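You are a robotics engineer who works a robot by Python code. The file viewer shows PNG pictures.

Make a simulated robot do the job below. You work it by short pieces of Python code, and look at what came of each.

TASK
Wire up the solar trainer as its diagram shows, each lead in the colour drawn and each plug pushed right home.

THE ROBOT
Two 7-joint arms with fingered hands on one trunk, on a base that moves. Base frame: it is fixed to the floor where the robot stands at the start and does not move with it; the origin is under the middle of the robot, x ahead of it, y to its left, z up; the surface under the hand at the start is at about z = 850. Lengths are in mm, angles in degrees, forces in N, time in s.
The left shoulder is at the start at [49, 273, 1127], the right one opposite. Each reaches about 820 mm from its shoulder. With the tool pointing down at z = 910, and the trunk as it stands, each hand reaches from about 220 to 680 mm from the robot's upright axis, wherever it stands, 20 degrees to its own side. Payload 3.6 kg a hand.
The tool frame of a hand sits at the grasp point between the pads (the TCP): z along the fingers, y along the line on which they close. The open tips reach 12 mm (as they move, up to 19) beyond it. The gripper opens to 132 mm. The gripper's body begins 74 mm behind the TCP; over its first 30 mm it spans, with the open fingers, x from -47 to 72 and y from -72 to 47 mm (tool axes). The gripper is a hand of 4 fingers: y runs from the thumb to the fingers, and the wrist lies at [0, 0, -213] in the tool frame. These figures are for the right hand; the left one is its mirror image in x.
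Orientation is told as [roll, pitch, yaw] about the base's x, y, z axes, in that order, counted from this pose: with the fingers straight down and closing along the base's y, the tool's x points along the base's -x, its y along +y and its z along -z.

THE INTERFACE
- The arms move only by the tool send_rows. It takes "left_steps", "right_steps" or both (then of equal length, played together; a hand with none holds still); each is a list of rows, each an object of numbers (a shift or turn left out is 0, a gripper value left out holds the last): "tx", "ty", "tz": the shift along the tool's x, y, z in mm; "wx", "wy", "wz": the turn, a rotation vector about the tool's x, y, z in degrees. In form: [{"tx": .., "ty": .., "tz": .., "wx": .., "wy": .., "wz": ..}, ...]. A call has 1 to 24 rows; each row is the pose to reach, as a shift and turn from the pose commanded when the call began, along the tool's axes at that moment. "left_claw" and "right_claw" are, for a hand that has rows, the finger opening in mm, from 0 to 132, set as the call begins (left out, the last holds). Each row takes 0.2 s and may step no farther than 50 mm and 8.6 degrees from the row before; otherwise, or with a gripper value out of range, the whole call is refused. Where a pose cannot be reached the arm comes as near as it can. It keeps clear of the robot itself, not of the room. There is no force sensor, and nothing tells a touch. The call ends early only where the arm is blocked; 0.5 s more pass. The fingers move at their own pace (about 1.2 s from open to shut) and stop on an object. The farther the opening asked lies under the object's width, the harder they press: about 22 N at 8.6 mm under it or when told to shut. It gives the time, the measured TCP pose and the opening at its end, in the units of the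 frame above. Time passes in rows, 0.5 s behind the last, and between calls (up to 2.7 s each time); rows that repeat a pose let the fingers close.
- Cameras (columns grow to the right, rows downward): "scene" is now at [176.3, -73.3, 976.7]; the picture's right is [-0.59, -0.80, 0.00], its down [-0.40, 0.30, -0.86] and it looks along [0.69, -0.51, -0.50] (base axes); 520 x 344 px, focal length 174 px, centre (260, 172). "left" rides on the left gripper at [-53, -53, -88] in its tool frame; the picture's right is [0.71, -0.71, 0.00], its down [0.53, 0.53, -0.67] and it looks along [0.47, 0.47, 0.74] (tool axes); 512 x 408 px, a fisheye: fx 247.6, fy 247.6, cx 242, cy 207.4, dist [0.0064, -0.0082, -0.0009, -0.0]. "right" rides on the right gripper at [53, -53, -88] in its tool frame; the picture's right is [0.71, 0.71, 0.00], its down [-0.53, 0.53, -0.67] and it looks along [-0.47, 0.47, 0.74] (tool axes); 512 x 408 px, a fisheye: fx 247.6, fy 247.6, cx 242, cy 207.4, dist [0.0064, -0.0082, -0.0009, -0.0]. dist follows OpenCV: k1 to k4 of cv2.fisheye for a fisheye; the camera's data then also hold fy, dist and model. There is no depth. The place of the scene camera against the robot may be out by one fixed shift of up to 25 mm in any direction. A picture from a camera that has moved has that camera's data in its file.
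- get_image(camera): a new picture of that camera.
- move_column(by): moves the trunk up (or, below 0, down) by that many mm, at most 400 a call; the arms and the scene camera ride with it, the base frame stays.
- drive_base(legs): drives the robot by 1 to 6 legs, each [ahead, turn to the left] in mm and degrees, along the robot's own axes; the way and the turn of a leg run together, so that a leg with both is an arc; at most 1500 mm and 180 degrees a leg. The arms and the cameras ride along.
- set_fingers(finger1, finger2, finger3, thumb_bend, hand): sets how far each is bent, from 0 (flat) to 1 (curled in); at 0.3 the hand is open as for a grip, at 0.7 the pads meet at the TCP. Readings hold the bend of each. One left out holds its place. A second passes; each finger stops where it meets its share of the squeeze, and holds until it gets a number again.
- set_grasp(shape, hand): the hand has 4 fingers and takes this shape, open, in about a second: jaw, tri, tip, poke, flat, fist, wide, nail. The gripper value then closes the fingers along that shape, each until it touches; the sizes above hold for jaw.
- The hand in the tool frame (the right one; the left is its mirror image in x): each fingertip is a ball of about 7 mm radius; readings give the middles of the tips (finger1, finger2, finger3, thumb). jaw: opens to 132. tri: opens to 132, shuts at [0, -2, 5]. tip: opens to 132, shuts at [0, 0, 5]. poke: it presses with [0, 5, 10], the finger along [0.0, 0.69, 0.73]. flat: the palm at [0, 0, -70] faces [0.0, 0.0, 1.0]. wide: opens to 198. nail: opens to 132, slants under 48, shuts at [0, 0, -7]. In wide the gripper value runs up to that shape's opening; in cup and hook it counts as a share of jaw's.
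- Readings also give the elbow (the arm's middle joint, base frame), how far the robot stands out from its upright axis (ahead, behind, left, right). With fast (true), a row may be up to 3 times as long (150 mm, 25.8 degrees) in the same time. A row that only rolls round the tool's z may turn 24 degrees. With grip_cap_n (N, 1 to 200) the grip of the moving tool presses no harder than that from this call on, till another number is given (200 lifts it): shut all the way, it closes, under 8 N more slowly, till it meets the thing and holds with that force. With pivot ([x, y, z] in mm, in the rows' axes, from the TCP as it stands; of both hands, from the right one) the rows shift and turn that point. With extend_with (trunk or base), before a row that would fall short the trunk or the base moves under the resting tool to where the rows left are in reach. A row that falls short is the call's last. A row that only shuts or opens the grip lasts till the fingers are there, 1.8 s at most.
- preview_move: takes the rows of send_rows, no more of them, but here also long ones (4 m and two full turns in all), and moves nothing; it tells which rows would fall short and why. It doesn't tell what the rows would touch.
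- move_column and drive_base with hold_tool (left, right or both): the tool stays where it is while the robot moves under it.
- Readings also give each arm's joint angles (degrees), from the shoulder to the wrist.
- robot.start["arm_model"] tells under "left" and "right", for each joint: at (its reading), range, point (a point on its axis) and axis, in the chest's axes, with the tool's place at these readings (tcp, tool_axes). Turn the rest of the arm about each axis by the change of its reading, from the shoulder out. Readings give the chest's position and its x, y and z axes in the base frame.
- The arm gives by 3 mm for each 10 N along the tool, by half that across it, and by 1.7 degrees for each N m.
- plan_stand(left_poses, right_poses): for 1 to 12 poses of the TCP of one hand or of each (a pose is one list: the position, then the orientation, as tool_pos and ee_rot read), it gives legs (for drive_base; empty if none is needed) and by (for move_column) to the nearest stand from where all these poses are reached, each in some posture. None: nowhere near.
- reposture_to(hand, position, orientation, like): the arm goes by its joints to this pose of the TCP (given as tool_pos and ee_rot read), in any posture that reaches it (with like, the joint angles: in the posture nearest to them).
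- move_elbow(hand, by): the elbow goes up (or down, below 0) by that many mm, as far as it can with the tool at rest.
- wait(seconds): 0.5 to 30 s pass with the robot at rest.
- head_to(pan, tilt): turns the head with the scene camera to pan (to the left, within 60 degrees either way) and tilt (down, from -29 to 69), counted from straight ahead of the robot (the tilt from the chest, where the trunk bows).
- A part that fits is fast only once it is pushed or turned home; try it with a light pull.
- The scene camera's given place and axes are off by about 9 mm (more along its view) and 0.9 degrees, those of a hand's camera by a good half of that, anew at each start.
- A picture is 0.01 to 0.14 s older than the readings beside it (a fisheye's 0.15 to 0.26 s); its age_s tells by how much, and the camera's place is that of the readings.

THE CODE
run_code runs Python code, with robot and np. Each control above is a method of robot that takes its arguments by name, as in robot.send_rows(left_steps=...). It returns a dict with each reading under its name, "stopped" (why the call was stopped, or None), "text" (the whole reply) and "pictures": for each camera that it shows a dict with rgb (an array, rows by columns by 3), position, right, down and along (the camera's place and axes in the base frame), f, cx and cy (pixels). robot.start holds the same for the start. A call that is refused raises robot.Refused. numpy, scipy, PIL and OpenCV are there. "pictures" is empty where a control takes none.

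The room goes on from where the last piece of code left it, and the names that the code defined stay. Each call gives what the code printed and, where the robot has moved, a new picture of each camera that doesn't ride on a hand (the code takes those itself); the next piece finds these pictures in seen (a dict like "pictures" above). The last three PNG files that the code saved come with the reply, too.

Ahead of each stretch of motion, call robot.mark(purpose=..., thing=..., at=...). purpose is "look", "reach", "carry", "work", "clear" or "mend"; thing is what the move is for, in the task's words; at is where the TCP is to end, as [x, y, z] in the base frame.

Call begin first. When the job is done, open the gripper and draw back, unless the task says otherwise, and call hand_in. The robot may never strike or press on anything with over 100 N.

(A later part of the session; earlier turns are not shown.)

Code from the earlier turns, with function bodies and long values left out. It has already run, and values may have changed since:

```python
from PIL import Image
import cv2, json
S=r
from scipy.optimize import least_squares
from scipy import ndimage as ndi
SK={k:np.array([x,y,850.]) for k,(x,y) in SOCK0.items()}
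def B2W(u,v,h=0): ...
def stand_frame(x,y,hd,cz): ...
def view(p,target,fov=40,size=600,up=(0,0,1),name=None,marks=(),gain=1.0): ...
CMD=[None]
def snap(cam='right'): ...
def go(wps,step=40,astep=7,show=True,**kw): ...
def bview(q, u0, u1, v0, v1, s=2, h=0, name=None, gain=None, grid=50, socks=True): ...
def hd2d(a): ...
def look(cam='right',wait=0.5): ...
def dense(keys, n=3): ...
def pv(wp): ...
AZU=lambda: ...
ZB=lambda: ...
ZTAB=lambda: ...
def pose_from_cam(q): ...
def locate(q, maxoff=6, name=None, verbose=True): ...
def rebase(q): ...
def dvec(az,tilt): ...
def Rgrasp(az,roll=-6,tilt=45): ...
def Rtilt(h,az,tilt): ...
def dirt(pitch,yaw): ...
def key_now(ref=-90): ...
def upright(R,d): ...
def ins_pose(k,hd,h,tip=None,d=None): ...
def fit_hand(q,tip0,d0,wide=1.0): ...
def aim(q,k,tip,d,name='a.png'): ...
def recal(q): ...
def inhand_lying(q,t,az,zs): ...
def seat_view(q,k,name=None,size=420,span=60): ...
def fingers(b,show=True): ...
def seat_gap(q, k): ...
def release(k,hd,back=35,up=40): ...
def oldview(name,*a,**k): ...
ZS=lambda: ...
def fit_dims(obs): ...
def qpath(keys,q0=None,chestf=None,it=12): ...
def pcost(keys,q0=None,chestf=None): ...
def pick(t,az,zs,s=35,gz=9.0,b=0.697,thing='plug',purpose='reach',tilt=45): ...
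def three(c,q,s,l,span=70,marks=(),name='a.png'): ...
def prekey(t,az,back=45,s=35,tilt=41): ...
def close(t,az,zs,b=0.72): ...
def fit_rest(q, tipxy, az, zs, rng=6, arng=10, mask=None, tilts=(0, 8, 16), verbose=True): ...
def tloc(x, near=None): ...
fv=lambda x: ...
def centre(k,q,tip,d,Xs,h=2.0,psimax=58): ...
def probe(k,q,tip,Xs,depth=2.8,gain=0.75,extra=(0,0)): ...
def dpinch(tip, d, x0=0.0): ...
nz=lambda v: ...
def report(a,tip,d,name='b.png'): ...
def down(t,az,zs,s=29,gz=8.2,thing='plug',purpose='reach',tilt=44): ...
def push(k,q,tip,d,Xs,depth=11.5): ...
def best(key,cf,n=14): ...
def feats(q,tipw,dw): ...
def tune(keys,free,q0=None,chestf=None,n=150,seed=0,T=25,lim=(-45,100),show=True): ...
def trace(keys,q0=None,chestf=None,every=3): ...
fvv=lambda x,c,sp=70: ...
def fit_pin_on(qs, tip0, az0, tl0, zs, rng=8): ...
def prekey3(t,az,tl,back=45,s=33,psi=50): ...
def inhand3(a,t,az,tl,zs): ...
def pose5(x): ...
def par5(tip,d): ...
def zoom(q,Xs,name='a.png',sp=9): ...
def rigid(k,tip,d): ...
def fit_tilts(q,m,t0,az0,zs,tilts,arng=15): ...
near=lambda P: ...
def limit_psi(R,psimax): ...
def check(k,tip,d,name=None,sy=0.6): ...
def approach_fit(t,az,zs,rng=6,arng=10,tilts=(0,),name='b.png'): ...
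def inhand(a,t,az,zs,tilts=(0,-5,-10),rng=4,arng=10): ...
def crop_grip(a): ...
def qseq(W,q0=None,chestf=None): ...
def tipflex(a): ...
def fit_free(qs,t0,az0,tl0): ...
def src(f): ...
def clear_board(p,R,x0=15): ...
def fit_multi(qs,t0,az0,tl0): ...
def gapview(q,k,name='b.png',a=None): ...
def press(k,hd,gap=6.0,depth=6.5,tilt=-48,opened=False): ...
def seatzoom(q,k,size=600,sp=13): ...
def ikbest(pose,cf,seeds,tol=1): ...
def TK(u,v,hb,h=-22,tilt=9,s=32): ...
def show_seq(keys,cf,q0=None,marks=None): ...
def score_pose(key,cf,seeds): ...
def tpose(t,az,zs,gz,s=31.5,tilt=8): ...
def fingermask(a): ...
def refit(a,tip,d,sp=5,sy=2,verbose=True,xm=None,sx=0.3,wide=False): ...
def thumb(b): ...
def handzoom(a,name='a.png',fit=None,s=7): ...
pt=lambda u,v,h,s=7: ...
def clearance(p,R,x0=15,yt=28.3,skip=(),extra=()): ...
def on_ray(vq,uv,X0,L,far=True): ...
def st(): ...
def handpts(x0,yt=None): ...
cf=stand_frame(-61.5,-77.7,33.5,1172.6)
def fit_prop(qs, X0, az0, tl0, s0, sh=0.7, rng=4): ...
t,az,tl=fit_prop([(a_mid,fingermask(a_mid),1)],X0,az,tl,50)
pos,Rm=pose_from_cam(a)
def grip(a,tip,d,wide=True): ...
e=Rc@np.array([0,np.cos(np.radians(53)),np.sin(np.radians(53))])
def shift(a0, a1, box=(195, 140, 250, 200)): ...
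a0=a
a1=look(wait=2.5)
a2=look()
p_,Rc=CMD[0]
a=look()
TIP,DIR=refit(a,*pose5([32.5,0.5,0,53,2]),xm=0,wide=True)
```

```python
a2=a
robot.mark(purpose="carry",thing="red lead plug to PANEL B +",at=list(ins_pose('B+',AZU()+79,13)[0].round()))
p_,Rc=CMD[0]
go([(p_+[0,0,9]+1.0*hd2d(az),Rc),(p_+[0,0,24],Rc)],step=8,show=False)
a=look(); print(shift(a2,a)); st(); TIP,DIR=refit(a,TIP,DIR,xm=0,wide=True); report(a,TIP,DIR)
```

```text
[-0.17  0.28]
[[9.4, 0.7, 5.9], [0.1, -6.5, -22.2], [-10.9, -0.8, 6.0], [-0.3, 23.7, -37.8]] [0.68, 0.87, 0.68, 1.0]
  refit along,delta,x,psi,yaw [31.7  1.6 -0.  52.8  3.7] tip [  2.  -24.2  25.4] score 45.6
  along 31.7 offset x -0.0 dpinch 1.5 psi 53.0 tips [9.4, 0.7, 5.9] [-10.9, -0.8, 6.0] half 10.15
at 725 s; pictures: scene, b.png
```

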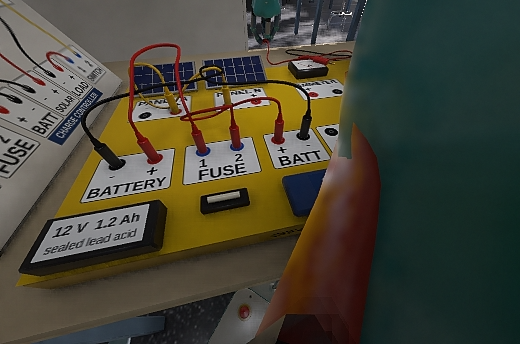

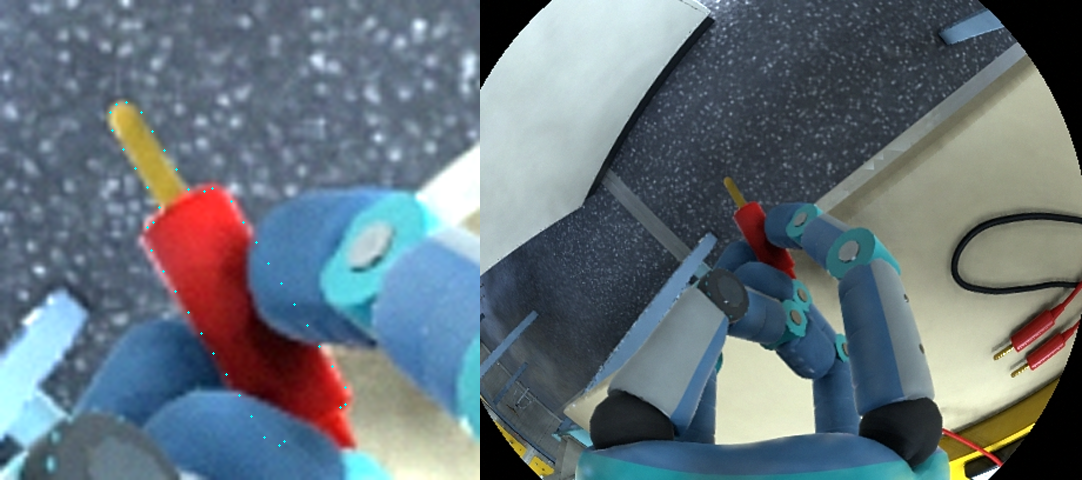

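```python
a2=a; k0=key_now(-17); hd=AZU()+79
K1=[k0,(309,505,18,k0[3],30),(303,465,55,k0[3],40),(290,390,85,AZU()+85,56)]
show_seq(K1,cf)
go(dense(K1),step=18,astep=4)
a=look(); print(shift(a2,a)); st(); TIP,DIR=refit(a,TIP,DIR,xm=0,wide=True); report(a,TIP,DIR)
```

```text
[309 505  18 -16  30] [  31   77  -32   63 -107   71   41] min|q6| 68 step 3 err 0 margin 44 elbow [455 203 271]
    [303 465  55 -16  40] [ 32  80 -30  67 -99  83  41] min|q6| 77 step 6 err 0 margin 32 elbow [461 204 291]
    [290 390  85 -20  56] [ 33  85 -32  73 -83  95  48] min|q6| 88 step 6 err 0 margin 20 elbow [470 202 312]
t 727.4 stop None pos [599.3, -360.6, 941.0] [10.9, 0.0, 70.3] q [33.3, 82.2, -28.8, 72.0, -86.4, 97.5, 48.9] elb [367.7, -487.1, 1151.6] chest [-56.8, -76.4, 1169.5] [-61.5, -77.7, 33.5]
  meas-cmd [-0.9 -0.3  0.6] [-0.  -0.1 -0.1]
[-0.34  0.38]
[[9.4, 0.7, 5.9], [0.6, -6.2, -23.0], [-10.9, -0.8, 6.0], [-0.3, 23.7, -37.8]] [0.68, 0.87, 0.68, 1.0]
  refit along,delta,x,psi,yaw [31.9  1.5 -0.  52.8  2.6] tip [  1.4 -24.5  25.4] score 60.3
  along 31.9 offset x -0.0 dpinch 1.4 psi 53.0 tips [9.4, 0.7, 5.9] [-10.9, -0.8, 6.0] half 10.15
at 728 s; pictures: scene, b.png
```

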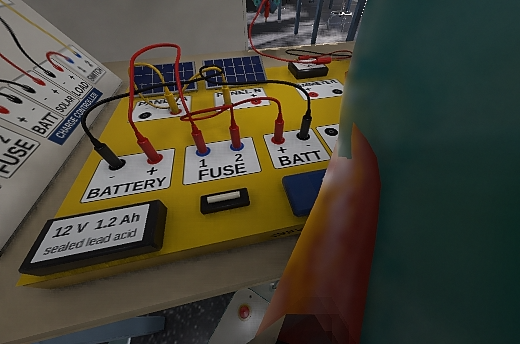

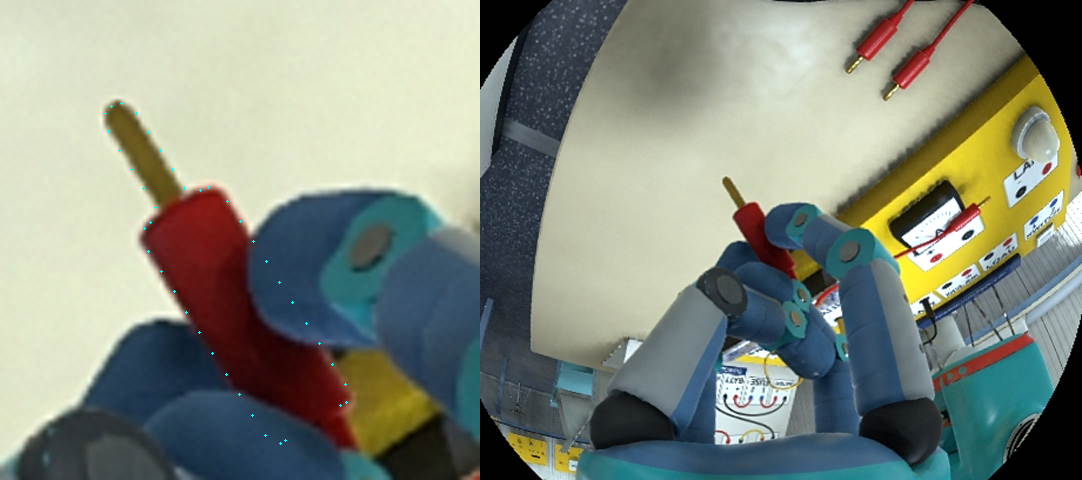

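```python
sc_=snap('scene'); q=locate(a)
im1,_=view(sc_,B2W(270,250,50),50,700,gain=1.6)
im2=bview(q,180,460,100,380,s=2.5,h=22,grid=20)
Image.fromarray(np.hstack([im1,im2])).save('a.png')
```

```text
located by 4 sockets: shift [-0.8  0.4  0.1] rot [-0.06 -0.01  0.03] rms 0.05
at 728 s; pictures: a.png
```

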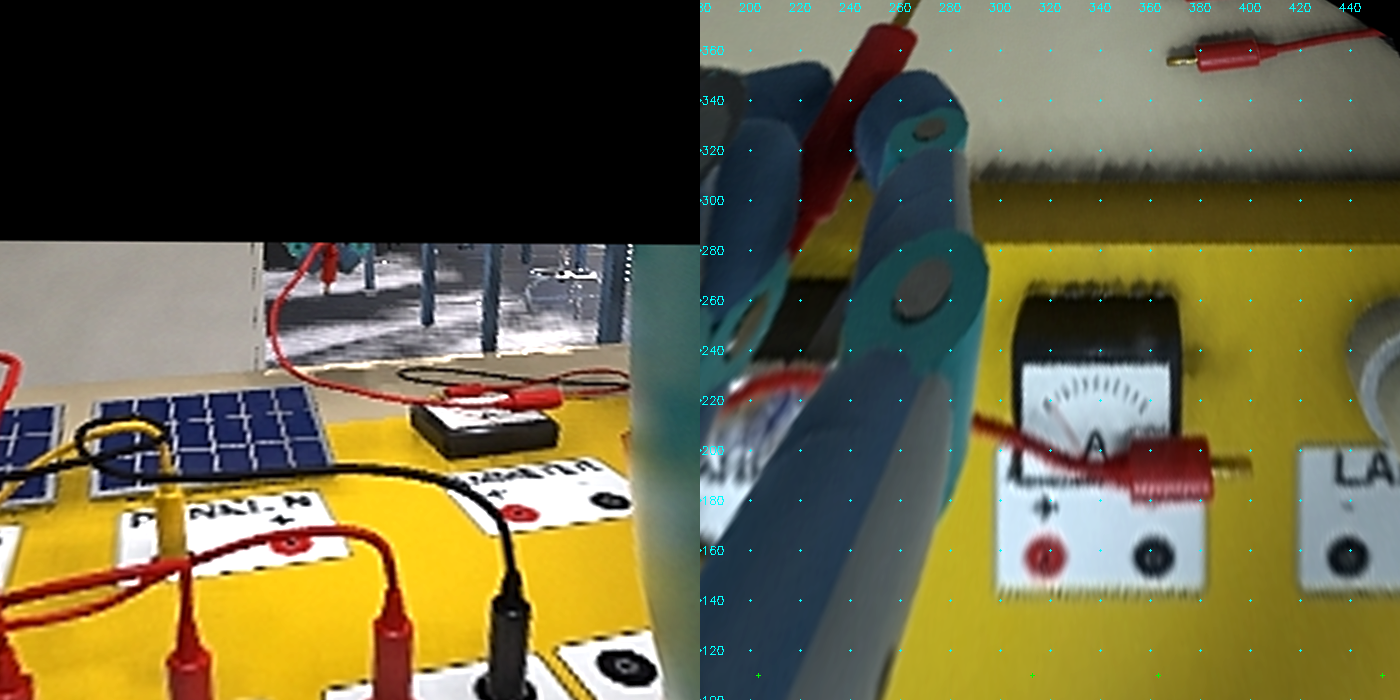

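```python
a2=a; k0=key_now(-17)
K2=[k0,(262,300,105,AZU()+88,72),(228,200,100,AZU()+88,86),(208,135,75,AZU()+82,95)]
show_seq(K2,cf)
go(dense(K2),step=22,astep=4.5)
a=look(); print(shift(a2,a)); st(); TIP,DIR=refit(a,TIP,DIR,xm=0,wide=True); report(a,TIP,DIR)
sc_=snap('scene'); view(sc_,B2W(250,160,50),55,800,gain=1.6,name='a.png')
```

```text
[262 300 105 -17  72] [ 41  90 -47  83 -63  97  54] min|q6| 93 step 5 err 0 margin 18 elbow [472 201 343]
    [228 200 100 -17  86] [ 41  90 -51  97 -51  93  63] min|q6| 93 step 5 err 0 margin 19 elbow [474 200 339]
    [208 135  75 -23  95] [ 35  89 -53 105 -44  82  68] min|q6| 82 step 5 err 0 margin 27 elbow [479 198 323]
t 731.3 stop None pos [376.0, -216.8, 928.1] [50.0, 0.1, 67.4] q [19.9, 78.8, -29.2, 102.7, -53.1, 92.2, 77.1] elb [349.1, -505.7, 1114.3] chest [-57.4, -75.6, 1170.7] [-61.5, -77.7, 33.5]
  meas-cmd [-0.8  1.  -0.6] [-0.1  0.   0. ]
[-0.12  0.3 ]
[[9.4, 0.7, 5.9], [0.2, -5.7, -22.1], [-10.9, -0.8, 6.0], [-0.3, 23.7, -37.8]] [0.68, 0.87, 0.68, 1.0]
  refit along,delta,x,psi,yaw [31.9  1.7 -0.  53.2  1.8] tip [  0.9 -24.6  25.4] score 54.1
  along 31.9 offset x -0.0 dpinch 1.6 psi 53.0 tips [9.4, 0.7, 5.9] [-10.9, -0.8, 6.0] half 10.15
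at 732 s; pictures: scene, b.png, a.png
```

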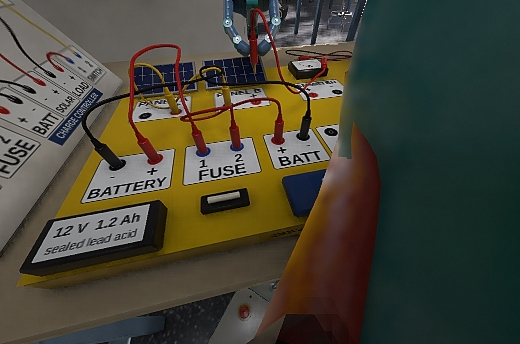

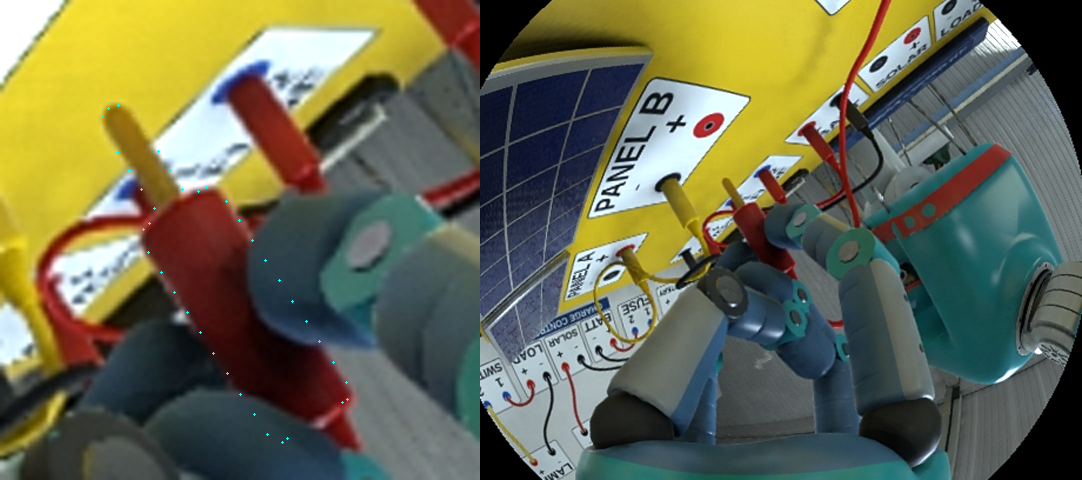

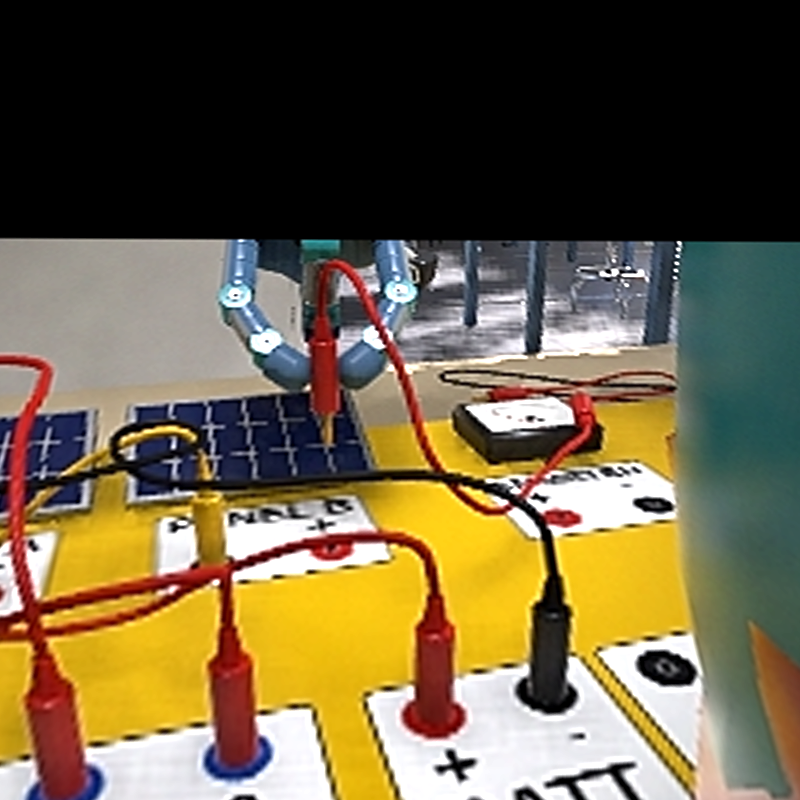

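```python
k='B+'; q=locate(a); rebase(q)
p,R=ins_pose(k,hd,13); print(np.degrees(np.arccos(-R[2,2])),clearance(*ins_pose(k,hd,-8),x0=11))
go([(p,R)],step=12,show=False)
a,q,TIP,DIR,Xs=check(k,TIP,DIR)
```

```text
located by 5 sockets: shift [-0.9 -1.2 -2. ] rot [0.01 0.   0.05] rms 0.06
53.225586691826926 [('ammeter', (10.7, 'camera')), ('panel', (10.9, 'thumb')), ('board', (13.6, 'camera'))]
located by 3 sockets: shift [ 0.1  0.3 -0.5] rot [-0.02 -0.04  0.04] rms 0.05
  refit along,delta,x,psi,yaw [32.   1.7 -0.  53.   1.6] tip [  0.8 -24.5  25.6] score 57.4
pin - hole [ 0.54  0.68 12.74] lean [-0.1  0.4]
  tips [9.4, 0.7, 5.9] [-10.9, -0.8, 6.0] camera [277. 203.  52.] q [14.8, 76.7, -29.5, 104.3, -53.3, 85.9, 75.4]
at 734 s; pictures: scene, b.png
```

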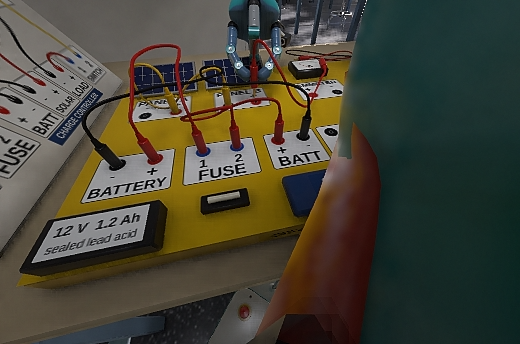

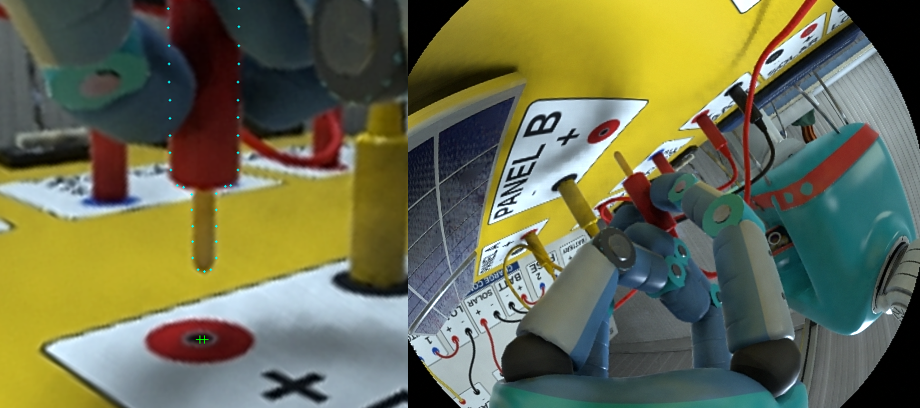

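```python
centre(k,q,TIP,DIR,Xs,h=2.4,psimax=56)
a,q,TIP,DIR,Xs=check(k,TIP,DIR)
Image.fromarray(seatzoom(q,k,sp=12)).save('a.png')
```

```text
located by 3 sockets: shift [ 0.5  0.7 -1.1] rot [-0.02 -0.07  0.05] rms 0.05
  refit along,delta,x,psi,yaw [32.1  1.7 -0.1 51.8  1.4] tip [  0.6 -24.1  26.2] score 56.5
pin - hole [-0.38  0.41  2.55] lean [-0.6  0.8]
  tips [9.4, 0.7, 5.9] [-10.9, -0.8, 6.0] camera [278. 202.  42.] q [14.5, 76.0, -30.3, 103.9, -54.6, 85.4, 74.8]
at 735 s; pictures: scene, b.png, a.png
```

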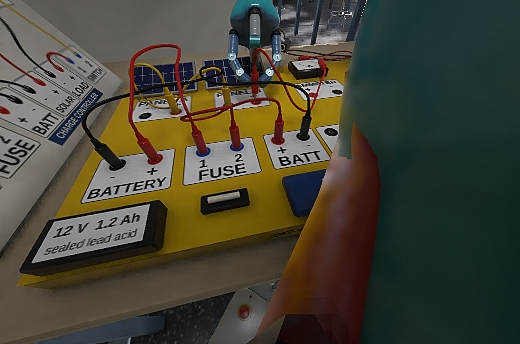

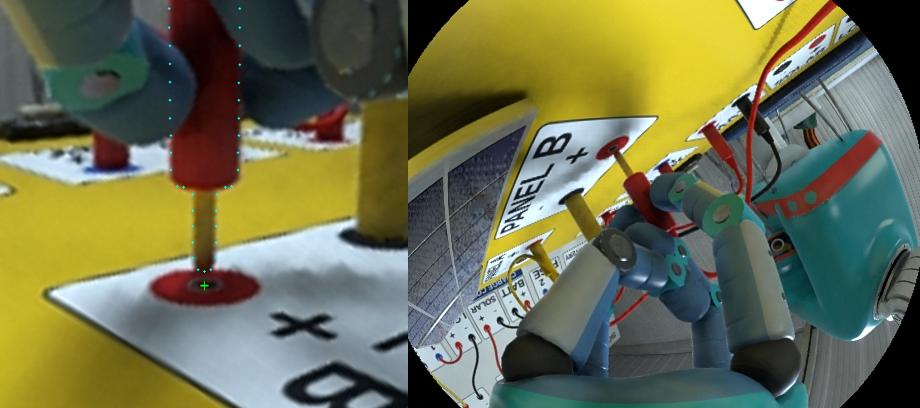

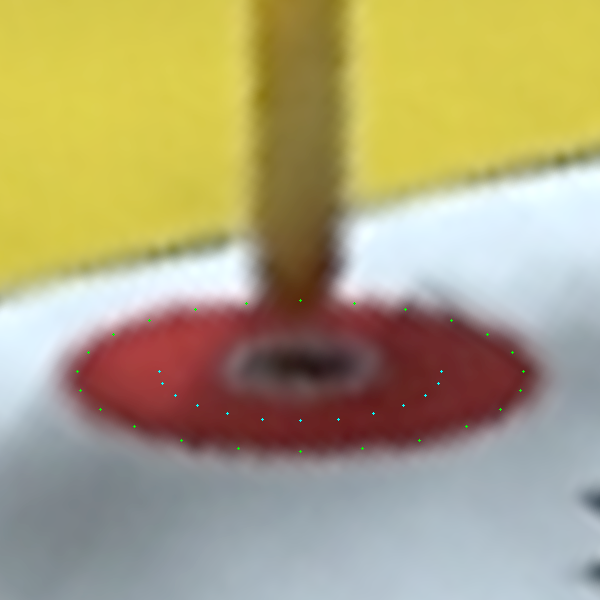

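```python
d=DIR; a,q2=probe(k,q,TIP,Xs,depth=2.8,gain=0.7)
```

```text
located by 3 sockets: shift [-0.2 -0.3 -1.1] rot [ 0.03 -0.01 -0.03] rms 0.03
  pin - hole if rigid [ 0.7 -0.3 -1.5] tips [9.4, 0.7, 5.9] [-10.7, -0.4, 5.6]
at 737 s; pictures: scene, b.png
```

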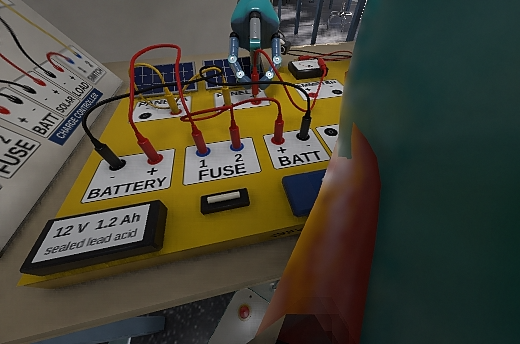

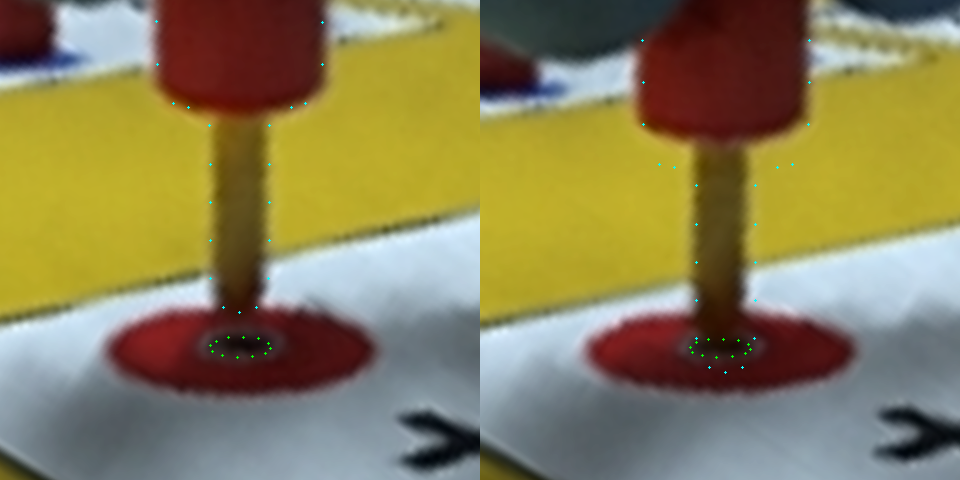

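```python
T1,D1=refit(a,TIP,DIR,xm=0,wide=True); pos,R=pose_from_cam(q2); print('pin-hole',(pos+R@T1-Xs).round(1),'lean',np.degrees((R@D1)[:2]).round(1))
for xm in (-2,-1,1): Tx,Dx=refit(a,T1,D1,xm=xm,sx=0.1); print('     pin-hole',(pos+R@Tx-Xs).round(1))
Image.fromarray(np.hstack([seatzoom(q2,k,sp=10),handzoom(a,None,fit=(T1,D1),s=5)[:600]])).save('a.png')
sc_=snap('scene'); view(sc_,Xs+[0,0,15],14,600,gain=1.6,name='b.png')
```

```text
refit along,delta,x,psi,yaw [30.1  2.1 -0.2 49.   0.7] tip [  0.2 -21.3  26.3] score 55.4
pin-hole [-0.8  0.9  0.6] lean [-2.9  2.7]
  refit along,delta,x,psi,yaw [30.9  5.6 -2.  51.1  1.8] tip [ -1.  -20.5  28.8] score 56.3
     pin-hole [-2.4  3.  -0.2]
  refit along,delta,x,psi,yaw [30.5  3.5 -1.  49.1  1.2] tip [ -0.4 -20.8  27.6] score 56.5
     pin-hole [-1.8  1.9  0.3]
  refit along,delta,x,psi,yaw [29.3 -0.3  1.  47.   0.2] tip [  1.1 -21.6  24.7] score 55.3
     pin-hole [ 0.1 -0.6  1.3]
at 737 s; pictures: a.png, b.png
```

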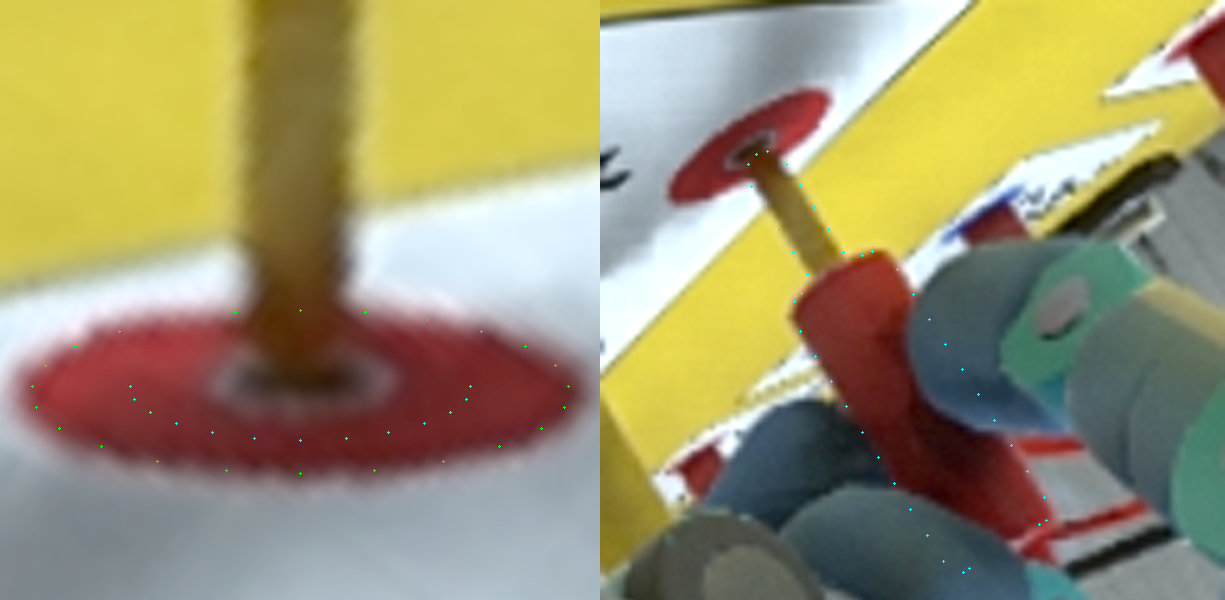

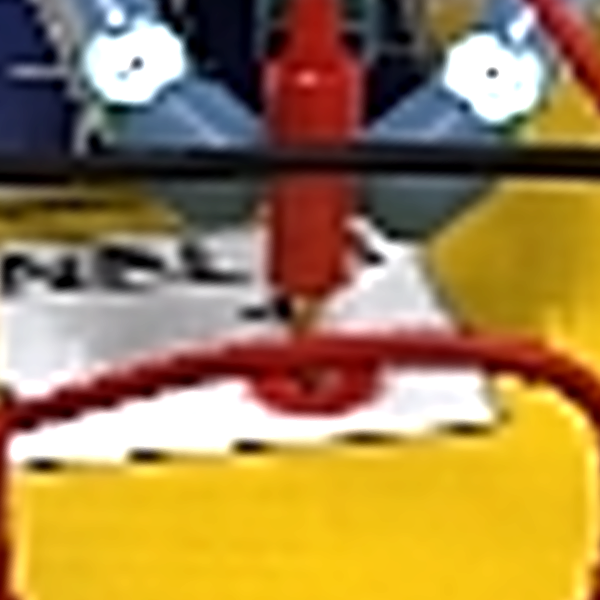

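```python
TIP,DIR=refit(a,T1,D1,xm=-0.9,sx=0.1)
e_=pos+R@TIP-Xs; print(e_.round(1))
rebase(q2); p_,Rc=CMD[0]
go([(p_+[0,0,2.2],Rc)],show=False)
Rn=upright(Rc,DIR); go([(Xs+[0,0,2.2]-Rn@TIP,Rn)],step=2,astep=2,show=False)
a=look(); q=locate(a); TIP,DIR=refit(a,TIP,DIR,xm=-0.9,sx=0.1); Xs=aim(q,k,TIP,DIR,'b.png'); st()
```

```text
refit along,delta,x,psi,yaw [30.5  3.3 -0.9 49.   1.1] tip [ -0.3 -20.8  27.5] score 56.5
[-1.7  1.9  0.3]
located by 3 sockets: shift [ 0.2  0.7 -0.9] rot [-0.03 -0.07  0.1 ] rms 0.05
  refit along,delta,x,psi,yaw [30.9  3.6 -0.9 47.  -1.1] tip [ -1.5 -20.2  28.6] score 56.0
pin - hole [-1.43  1.15  0.47] lean [-1.   2.5]
[[9.4, 0.7, 5.9], [-0.2, -4.1, -23.2], [-10.7, -0.4, 5.6], [-0.3, 23.7, -37.8]] [0.68, 0.87, 0.68, 1.0]
at 739 s; pictures: scene, b.png
```

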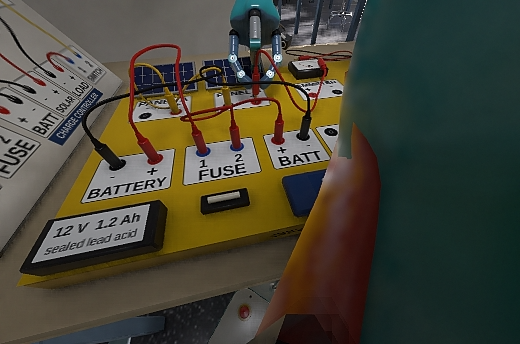

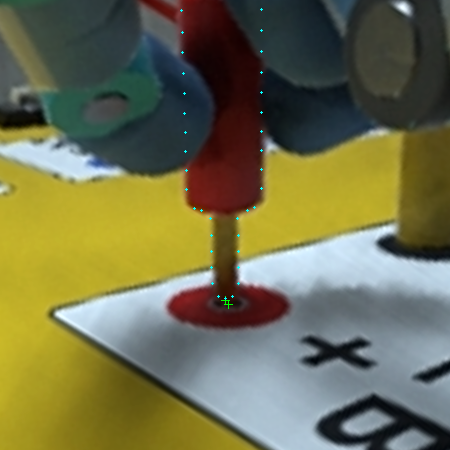

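```python
pos,R=pose_from_cam(q); e_=pos+R@TIP-Xs; p_,Rc=CMD[0]
go([(p_+[0,0,2.2],Rc),(p_+[0,0,2.2],Rc),(p_+[0,0,2.2]-np.r_[e_[:2],0],Rc)],step=3,show=False)
a=look(); q=locate(a); TIP,DIR=refit(a,TIP,DIR,xm=-0.9,sx=0.1); Xs=aim(q,k,TIP,DIR,'b.png'); st()
```

```text
located by 3 sockets: shift [-0.1 -0.4 -1.1] rot [ 0.05 -0.   -0.08] rms 0.03
  refit along,delta,x,psi,yaw [31.4  3.8 -0.9 50.1 -0.8] tip [ -1.3 -21.7  28. ] score 54.4
pin - hole [ 1.4  -0.52  2.07] lean [1.7 0.9]
[[9.4, 0.7, 5.9], [0.2, -4.4, -22.8], [-10.7, -0.4, 5.6], [-0.3, 23.7, -37.8]] [0.68, 0.87, 0.68, 1.0]
at 740 s; pictures: scene, b.png
```

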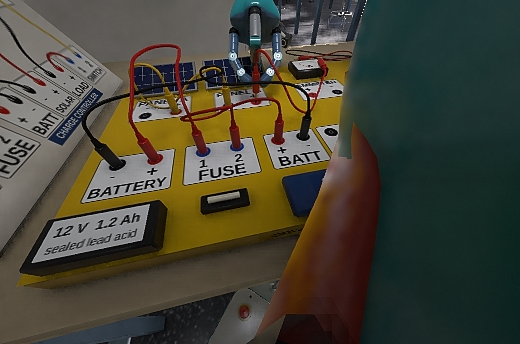

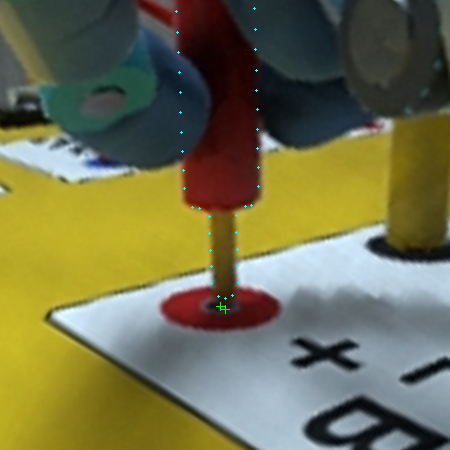

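```python
d=DIR; a,q2=probe(k,q,TIP,Xs,depth=2.6,gain=1.0,extra=(0.35,-0.4))
T1,D1=refit(a,TIP,DIR,xm=-0.9,sx=0.1); pos,R=pose_from_cam(q2); print('pin-hole',(pos+R@T1-Xs).round(1))
```

```text
located by 3 sockets: shift [-0.6  0.7 -1. ] rot [-0.01 -0.05 -0.04] rms 0.04
  pin - hole if rigid [ 0.3 -0.5 -3.1] tips [9.4, 0.7, 5.9] [-10.7, -0.4, 5.6]
  refit along,delta,x,psi,yaw [31.3  3.8 -0.9 51.6 -0.1] tip [ -1.  -22.2  27.5] score 56.4
pin-hole [ 0.8 -1.1 -3.1]
at 742 s; pictures: scene, b.png
```

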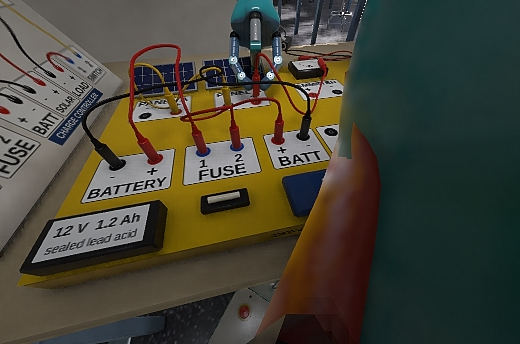

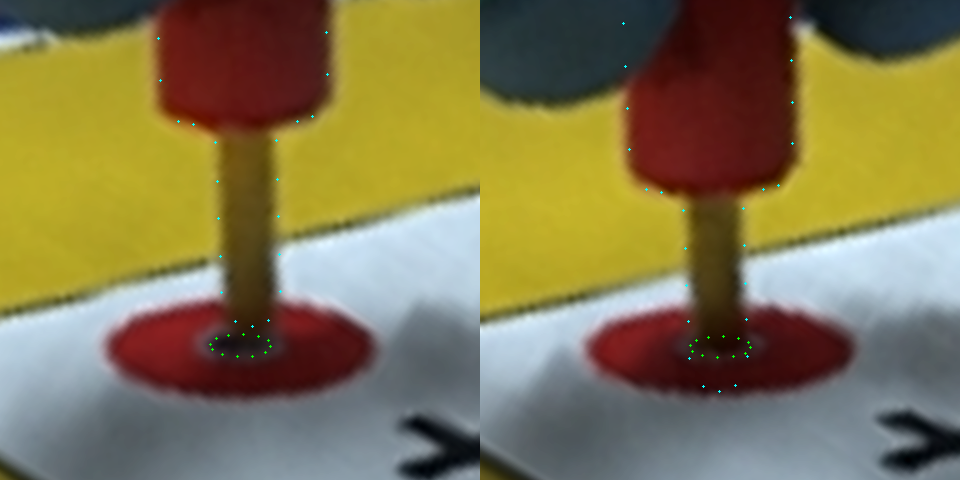

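```python
TIP,DIR=refit(a,T1,D1,xm=-1.6,sx=0.1); print('pin-hole',(pos+R@TIP-Xs).round(1))
a,q3,dep=push(k,q2,TIP,DIR,Xs,8.5); gapview(q3,k,a=a)
```

```text
refit along,delta,x,psi,yaw [31.4  5.2 -1.6 53.3  0.7] tip [ -1.2 -22.1  27.9] score 56.5
pin-hole [ 0.6 -0.7 -3.3]
  straighten by [ 1.3 -0.2  0. ]
located by 3 sockets: shift [-0.3 -0.6 -1.1] rot [ 0.02 -0.02  0.08] rms 0.04
  depth if rigid 7.0 tips [9.4, 0.7, 5.9] [-10.7, -0.4, 5.6] camera [279. 205.  40.]
at 744 s; pictures: scene, b.png
```

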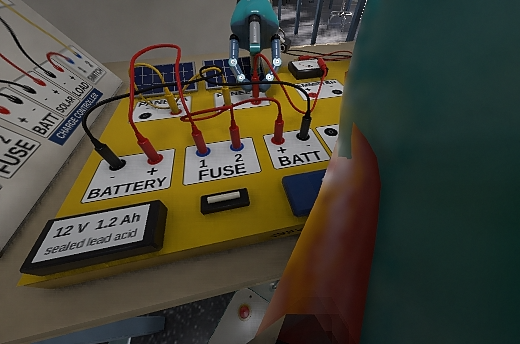

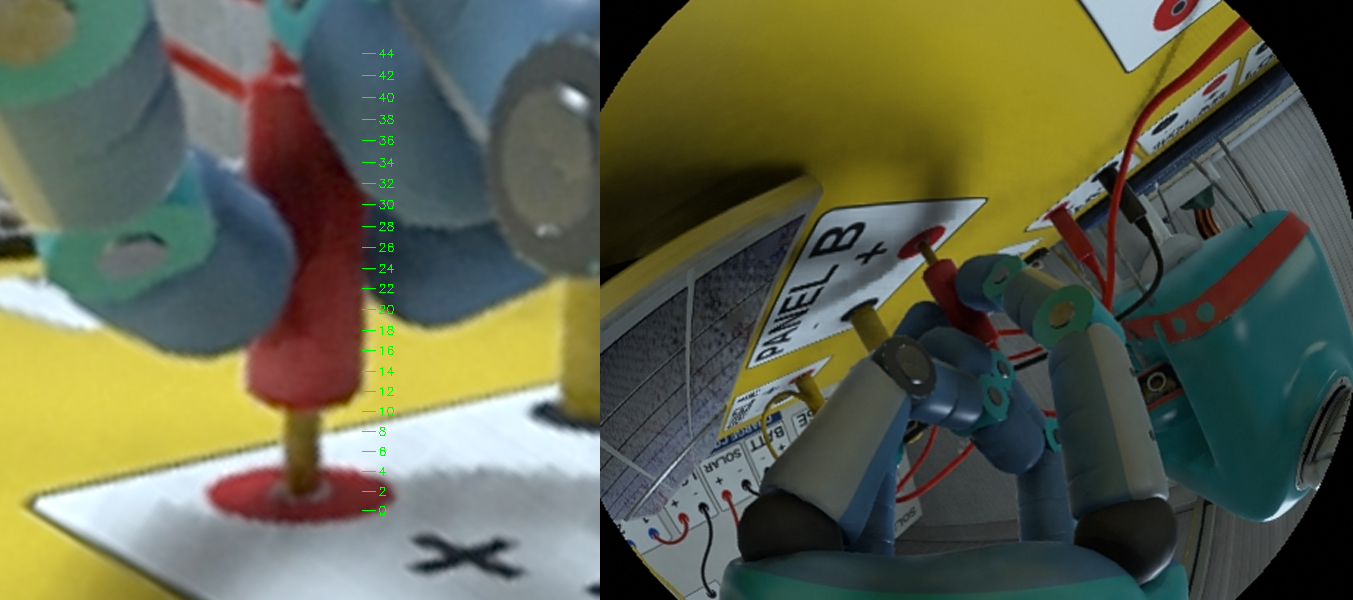

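```python
rebase(q3)
q=press(k,hd,gap=10)
Image.fromarray(seatzoom(q,k)).save('a.png')
```

```text
tips [6.8, 0.4, 4.2] [-6.0, 1.3, 4.1]
located by 3 sockets: shift [ 0.4 -0.7 -0.8] rot [ 0.02 -0.01  0.06] rms 0.04
  give [-0.9 -0.3  5.3] tips [4.4, 1.3, 2.9] [-6.8, -0.4, 3.4]
at 749 s; pictures: scene, b.png, a.png
```

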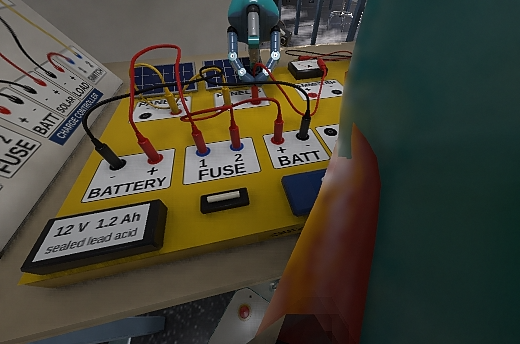

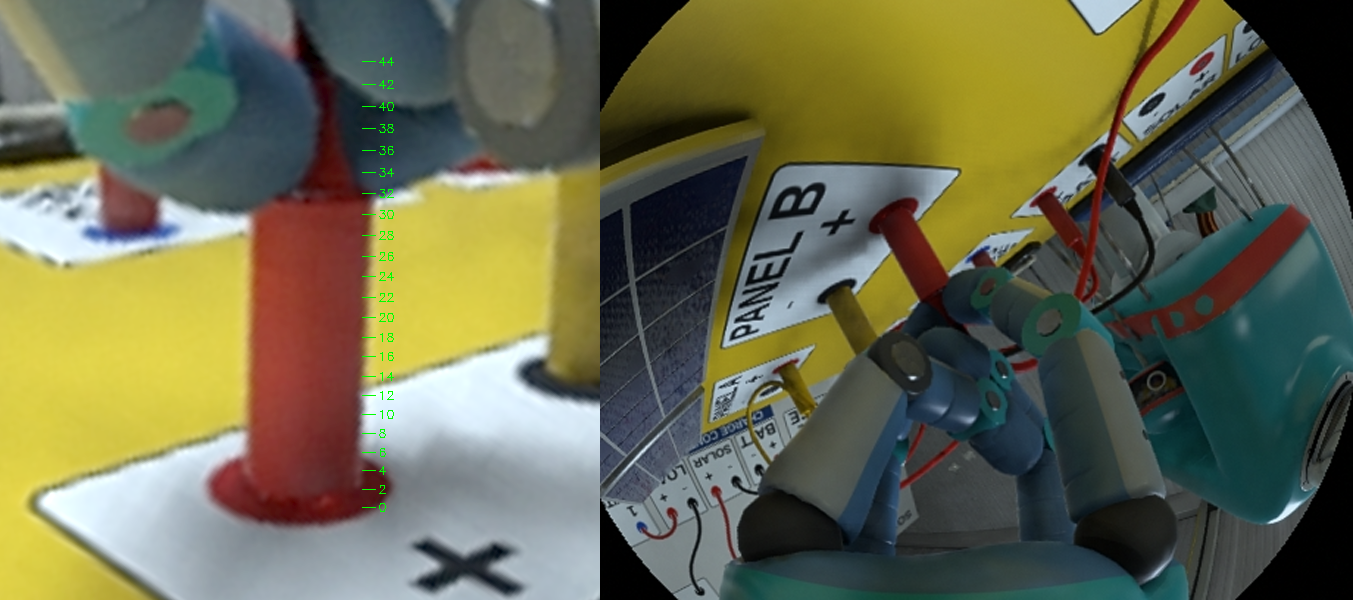

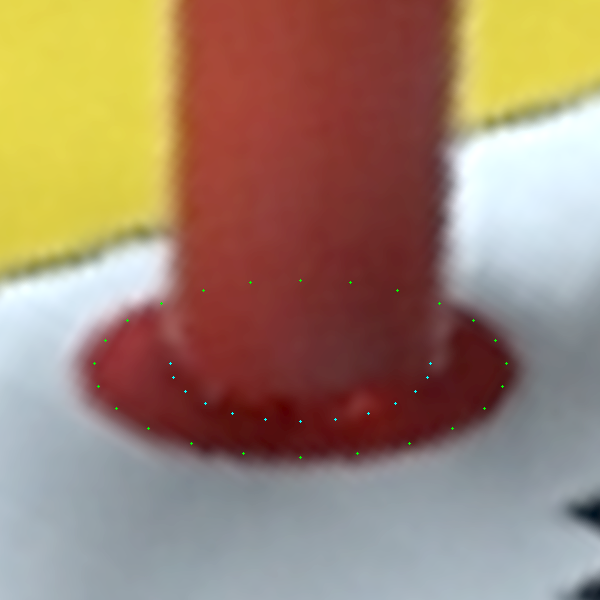

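```python
q=release(k,hd); st()
sc_=snap('scene'); im1,_=view(sc_,B2W(300,160,30),45,700,gain=1.6)
Image.fromarray(np.hstack([im1,cv2.resize(q['rgb'],(878,700),interpolation=cv2.INTER_CUBIC)])).save('a.png')
Image.fromarray(seatzoom(q,k)).save('b.png'); print(np.round(key_now(-17)))
```

```text
located by 4 sockets: shift [ 0.3 -0.1  0. ] rot [-0.01  0.02 -0.05] rms 0.02
[[19.6, 0.0, 4.6], [0.0, -5.6, -22.5], [-19.7, -0.1, 5.6], [-0.1, 23.0, -37.9]] [0.62, 0.87, 0.62, 1.0]
[210. 142.  69. -26.  93.]
at 754 s; pictures: scene, a.png, b.png
```

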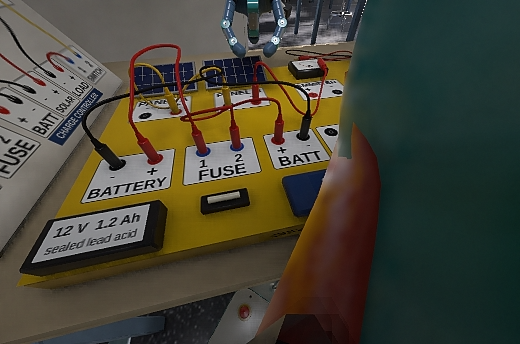

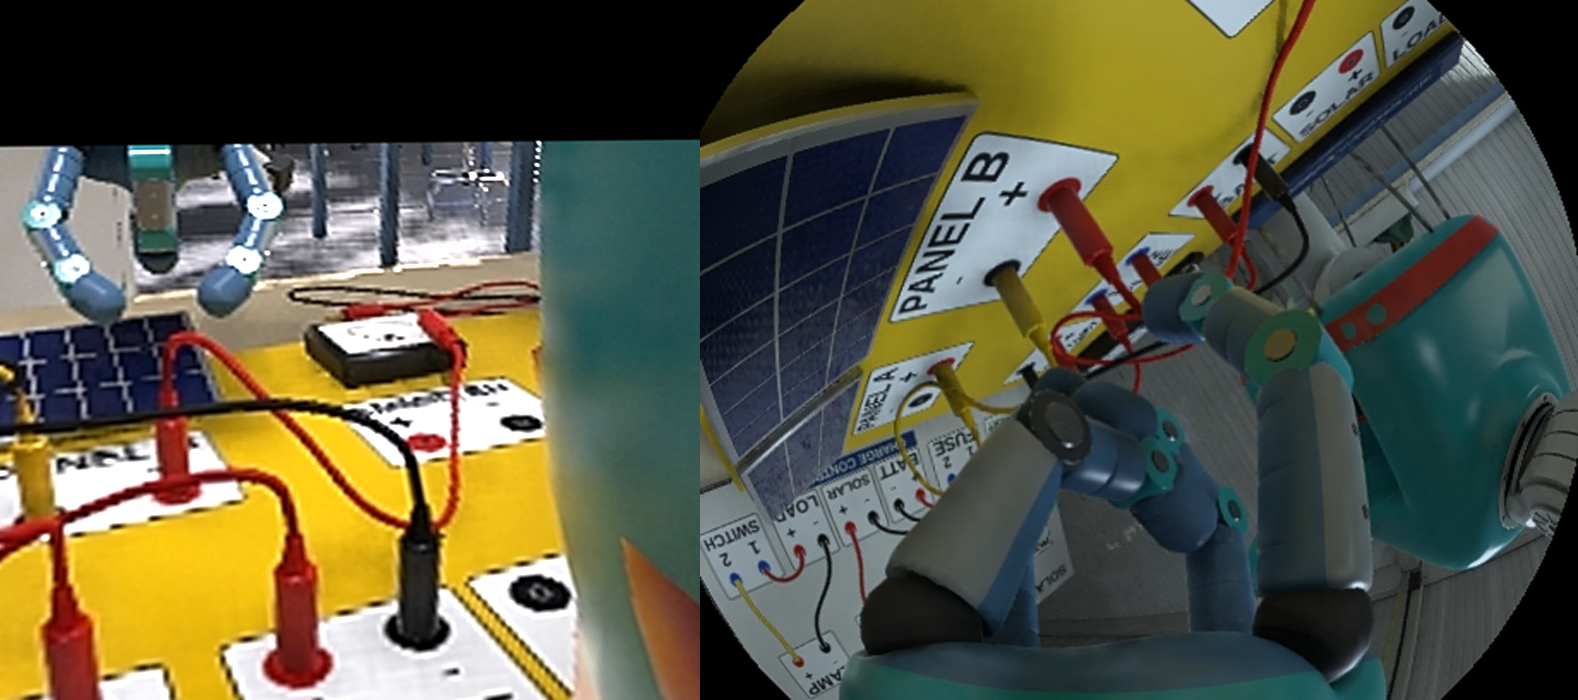

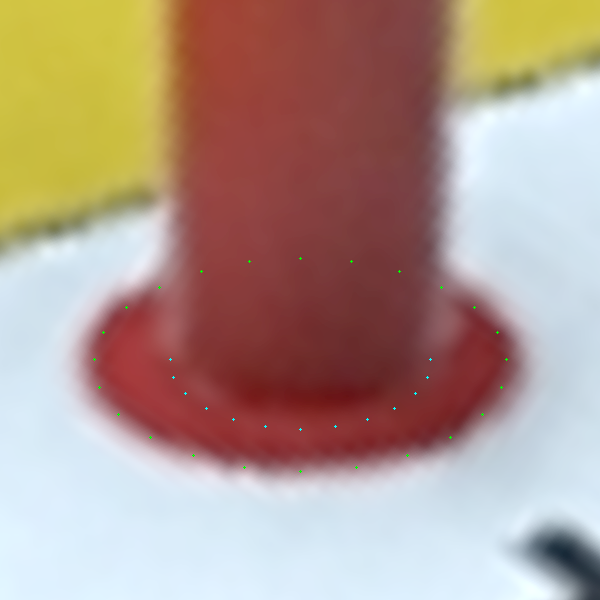

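```python
im,vq=view(sc_,B2W(350,190,22),16,800,gain=1.6,marks=[B2W(u_,v_,20) for u_ in (305,377.5) for v_ in (173,235)]+[SK['AM+'],SK['AM-']],name='a.png')
```

```text
at 754 s; pictures: a.png
```

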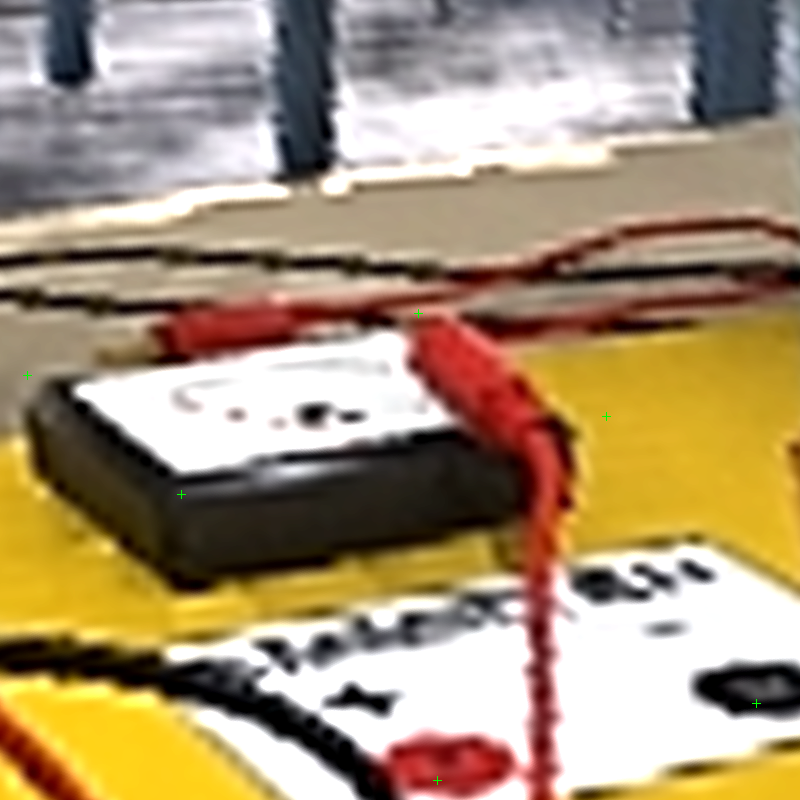

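```python
cf=stand_frame(-61.5,-77.7,33.5,1170.7)
k0=key_now(-17)
for hb in (80,95,110):
    K=[k0,(285,165,100,AZU()+(hb+79)/2,55),(358,175,62,AZU()+hb,12),(360,185,28,AZU()+hb,9)]
    print(hb); show_seq(K,cf)
for hb in (20,40,60,80,100,120):
    ps=ins_pose('AM+',AZU()+hb,-8); print(hb,clearance(*ps,x0=11),ikbest(ps,cf,[S['right_joint angles']])[0])
```

```text
80
    [285 165 100 -25  55] [  3 127 -27 132 -61  50  78] min|q6| 50 step 10 err 0 margin 12 elbow [500 120 499]
    [358 175  62 -25  12] [ -32  143  -14  142 -129   42  144] min|q6| 27 step 14 err 62 margin 2 elbow [400 139 525]
    [360 185  28 -25   9] [ -50  123    0  142 -150   61  148] min|q6| 50 step 16 err 56 margin 2 elbow [478 164 445]
95
    [285 165 100 -18  55] [  4 125 -26 132 -63  54  73] min|q6| 54 step 10 err 0 margin 12 elbow [505 125 488]
    [358 175  62 -10  12] [ -19  138  -32  142 -145   32  133] min|q6| 21 step 22 err 69 margin 2 elbow [447 127 524]
    [360 185  28 -10   9] [ -35  113  -12  142 -150   60  125] min|q6| 49 step 18 err 64 margin 2 elbow [523 150 421]
110
    [285 165 100 -10  55] [  6 122 -25 132 -65  57  68] min|q6| 57 step 11 err 0 margin 12 elbow [509 129 478]
    [358 175  62   5  12] [  78  139 -126  142 -137   30   69] min|q6| 14 step 73 err 56 margin 2 elbow [609  23 436]
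    [360 185  28   5   9] [  82  139 -132  142 -141   31   69] min|q6| 29 step 4 err 51 margin 2 elbow [615  18 425]
20 [('board', (13.8, 'camera')), ('ammeter', (22.0, 'f3')), ('lamp', (32.1, 'palm'))] (0, -21, [-30, 119, -46, 123, 38, 44, 3], [516, 146, 440])
40 [('ammeter', (11.6, 'thumb')), ('board', (13.8, 'camera')), ('lamp', (25.7, 'camera'))] (0, -30, [-34, 115, -30, 114, 7, 49, 24], [524, 148, 424])
60 [('ammeter', (5.3, 'thumb')), ('board', (13.8, 'camera')), ('lamp', (14.7, 'camera'))] (0, -36, [-29, 100, -15, 108, -30, 65, 49], [561, 137, 362])
80 [('ammeter', (-3.9, 'camera')), ('board', (13.8, 'camera')), ('lamp', (41.1, 'camera'))] (0, -32, [-7, 91, -25, 105, -47, 83, 54], [549, 151, 311])
100 [('ammeter', (-6.2, 'camera')), ('board', (13.8, 'camera')), ('panel', (35.9, 'palm'))] (0, -24, [19, 89, -48, 105, -54, 91, 48], [508, 181, 305])
120 [('ammeter', (-6.2, 'camera')), ('board', (13.8, 'camera')), ('panel', (22.7, 'palm'))] (0, -18, [39, 85, -68, 107, -61, 97, 42], [464, 204, 306])
at 754 s; pictures: none, as the robot has not moved
```

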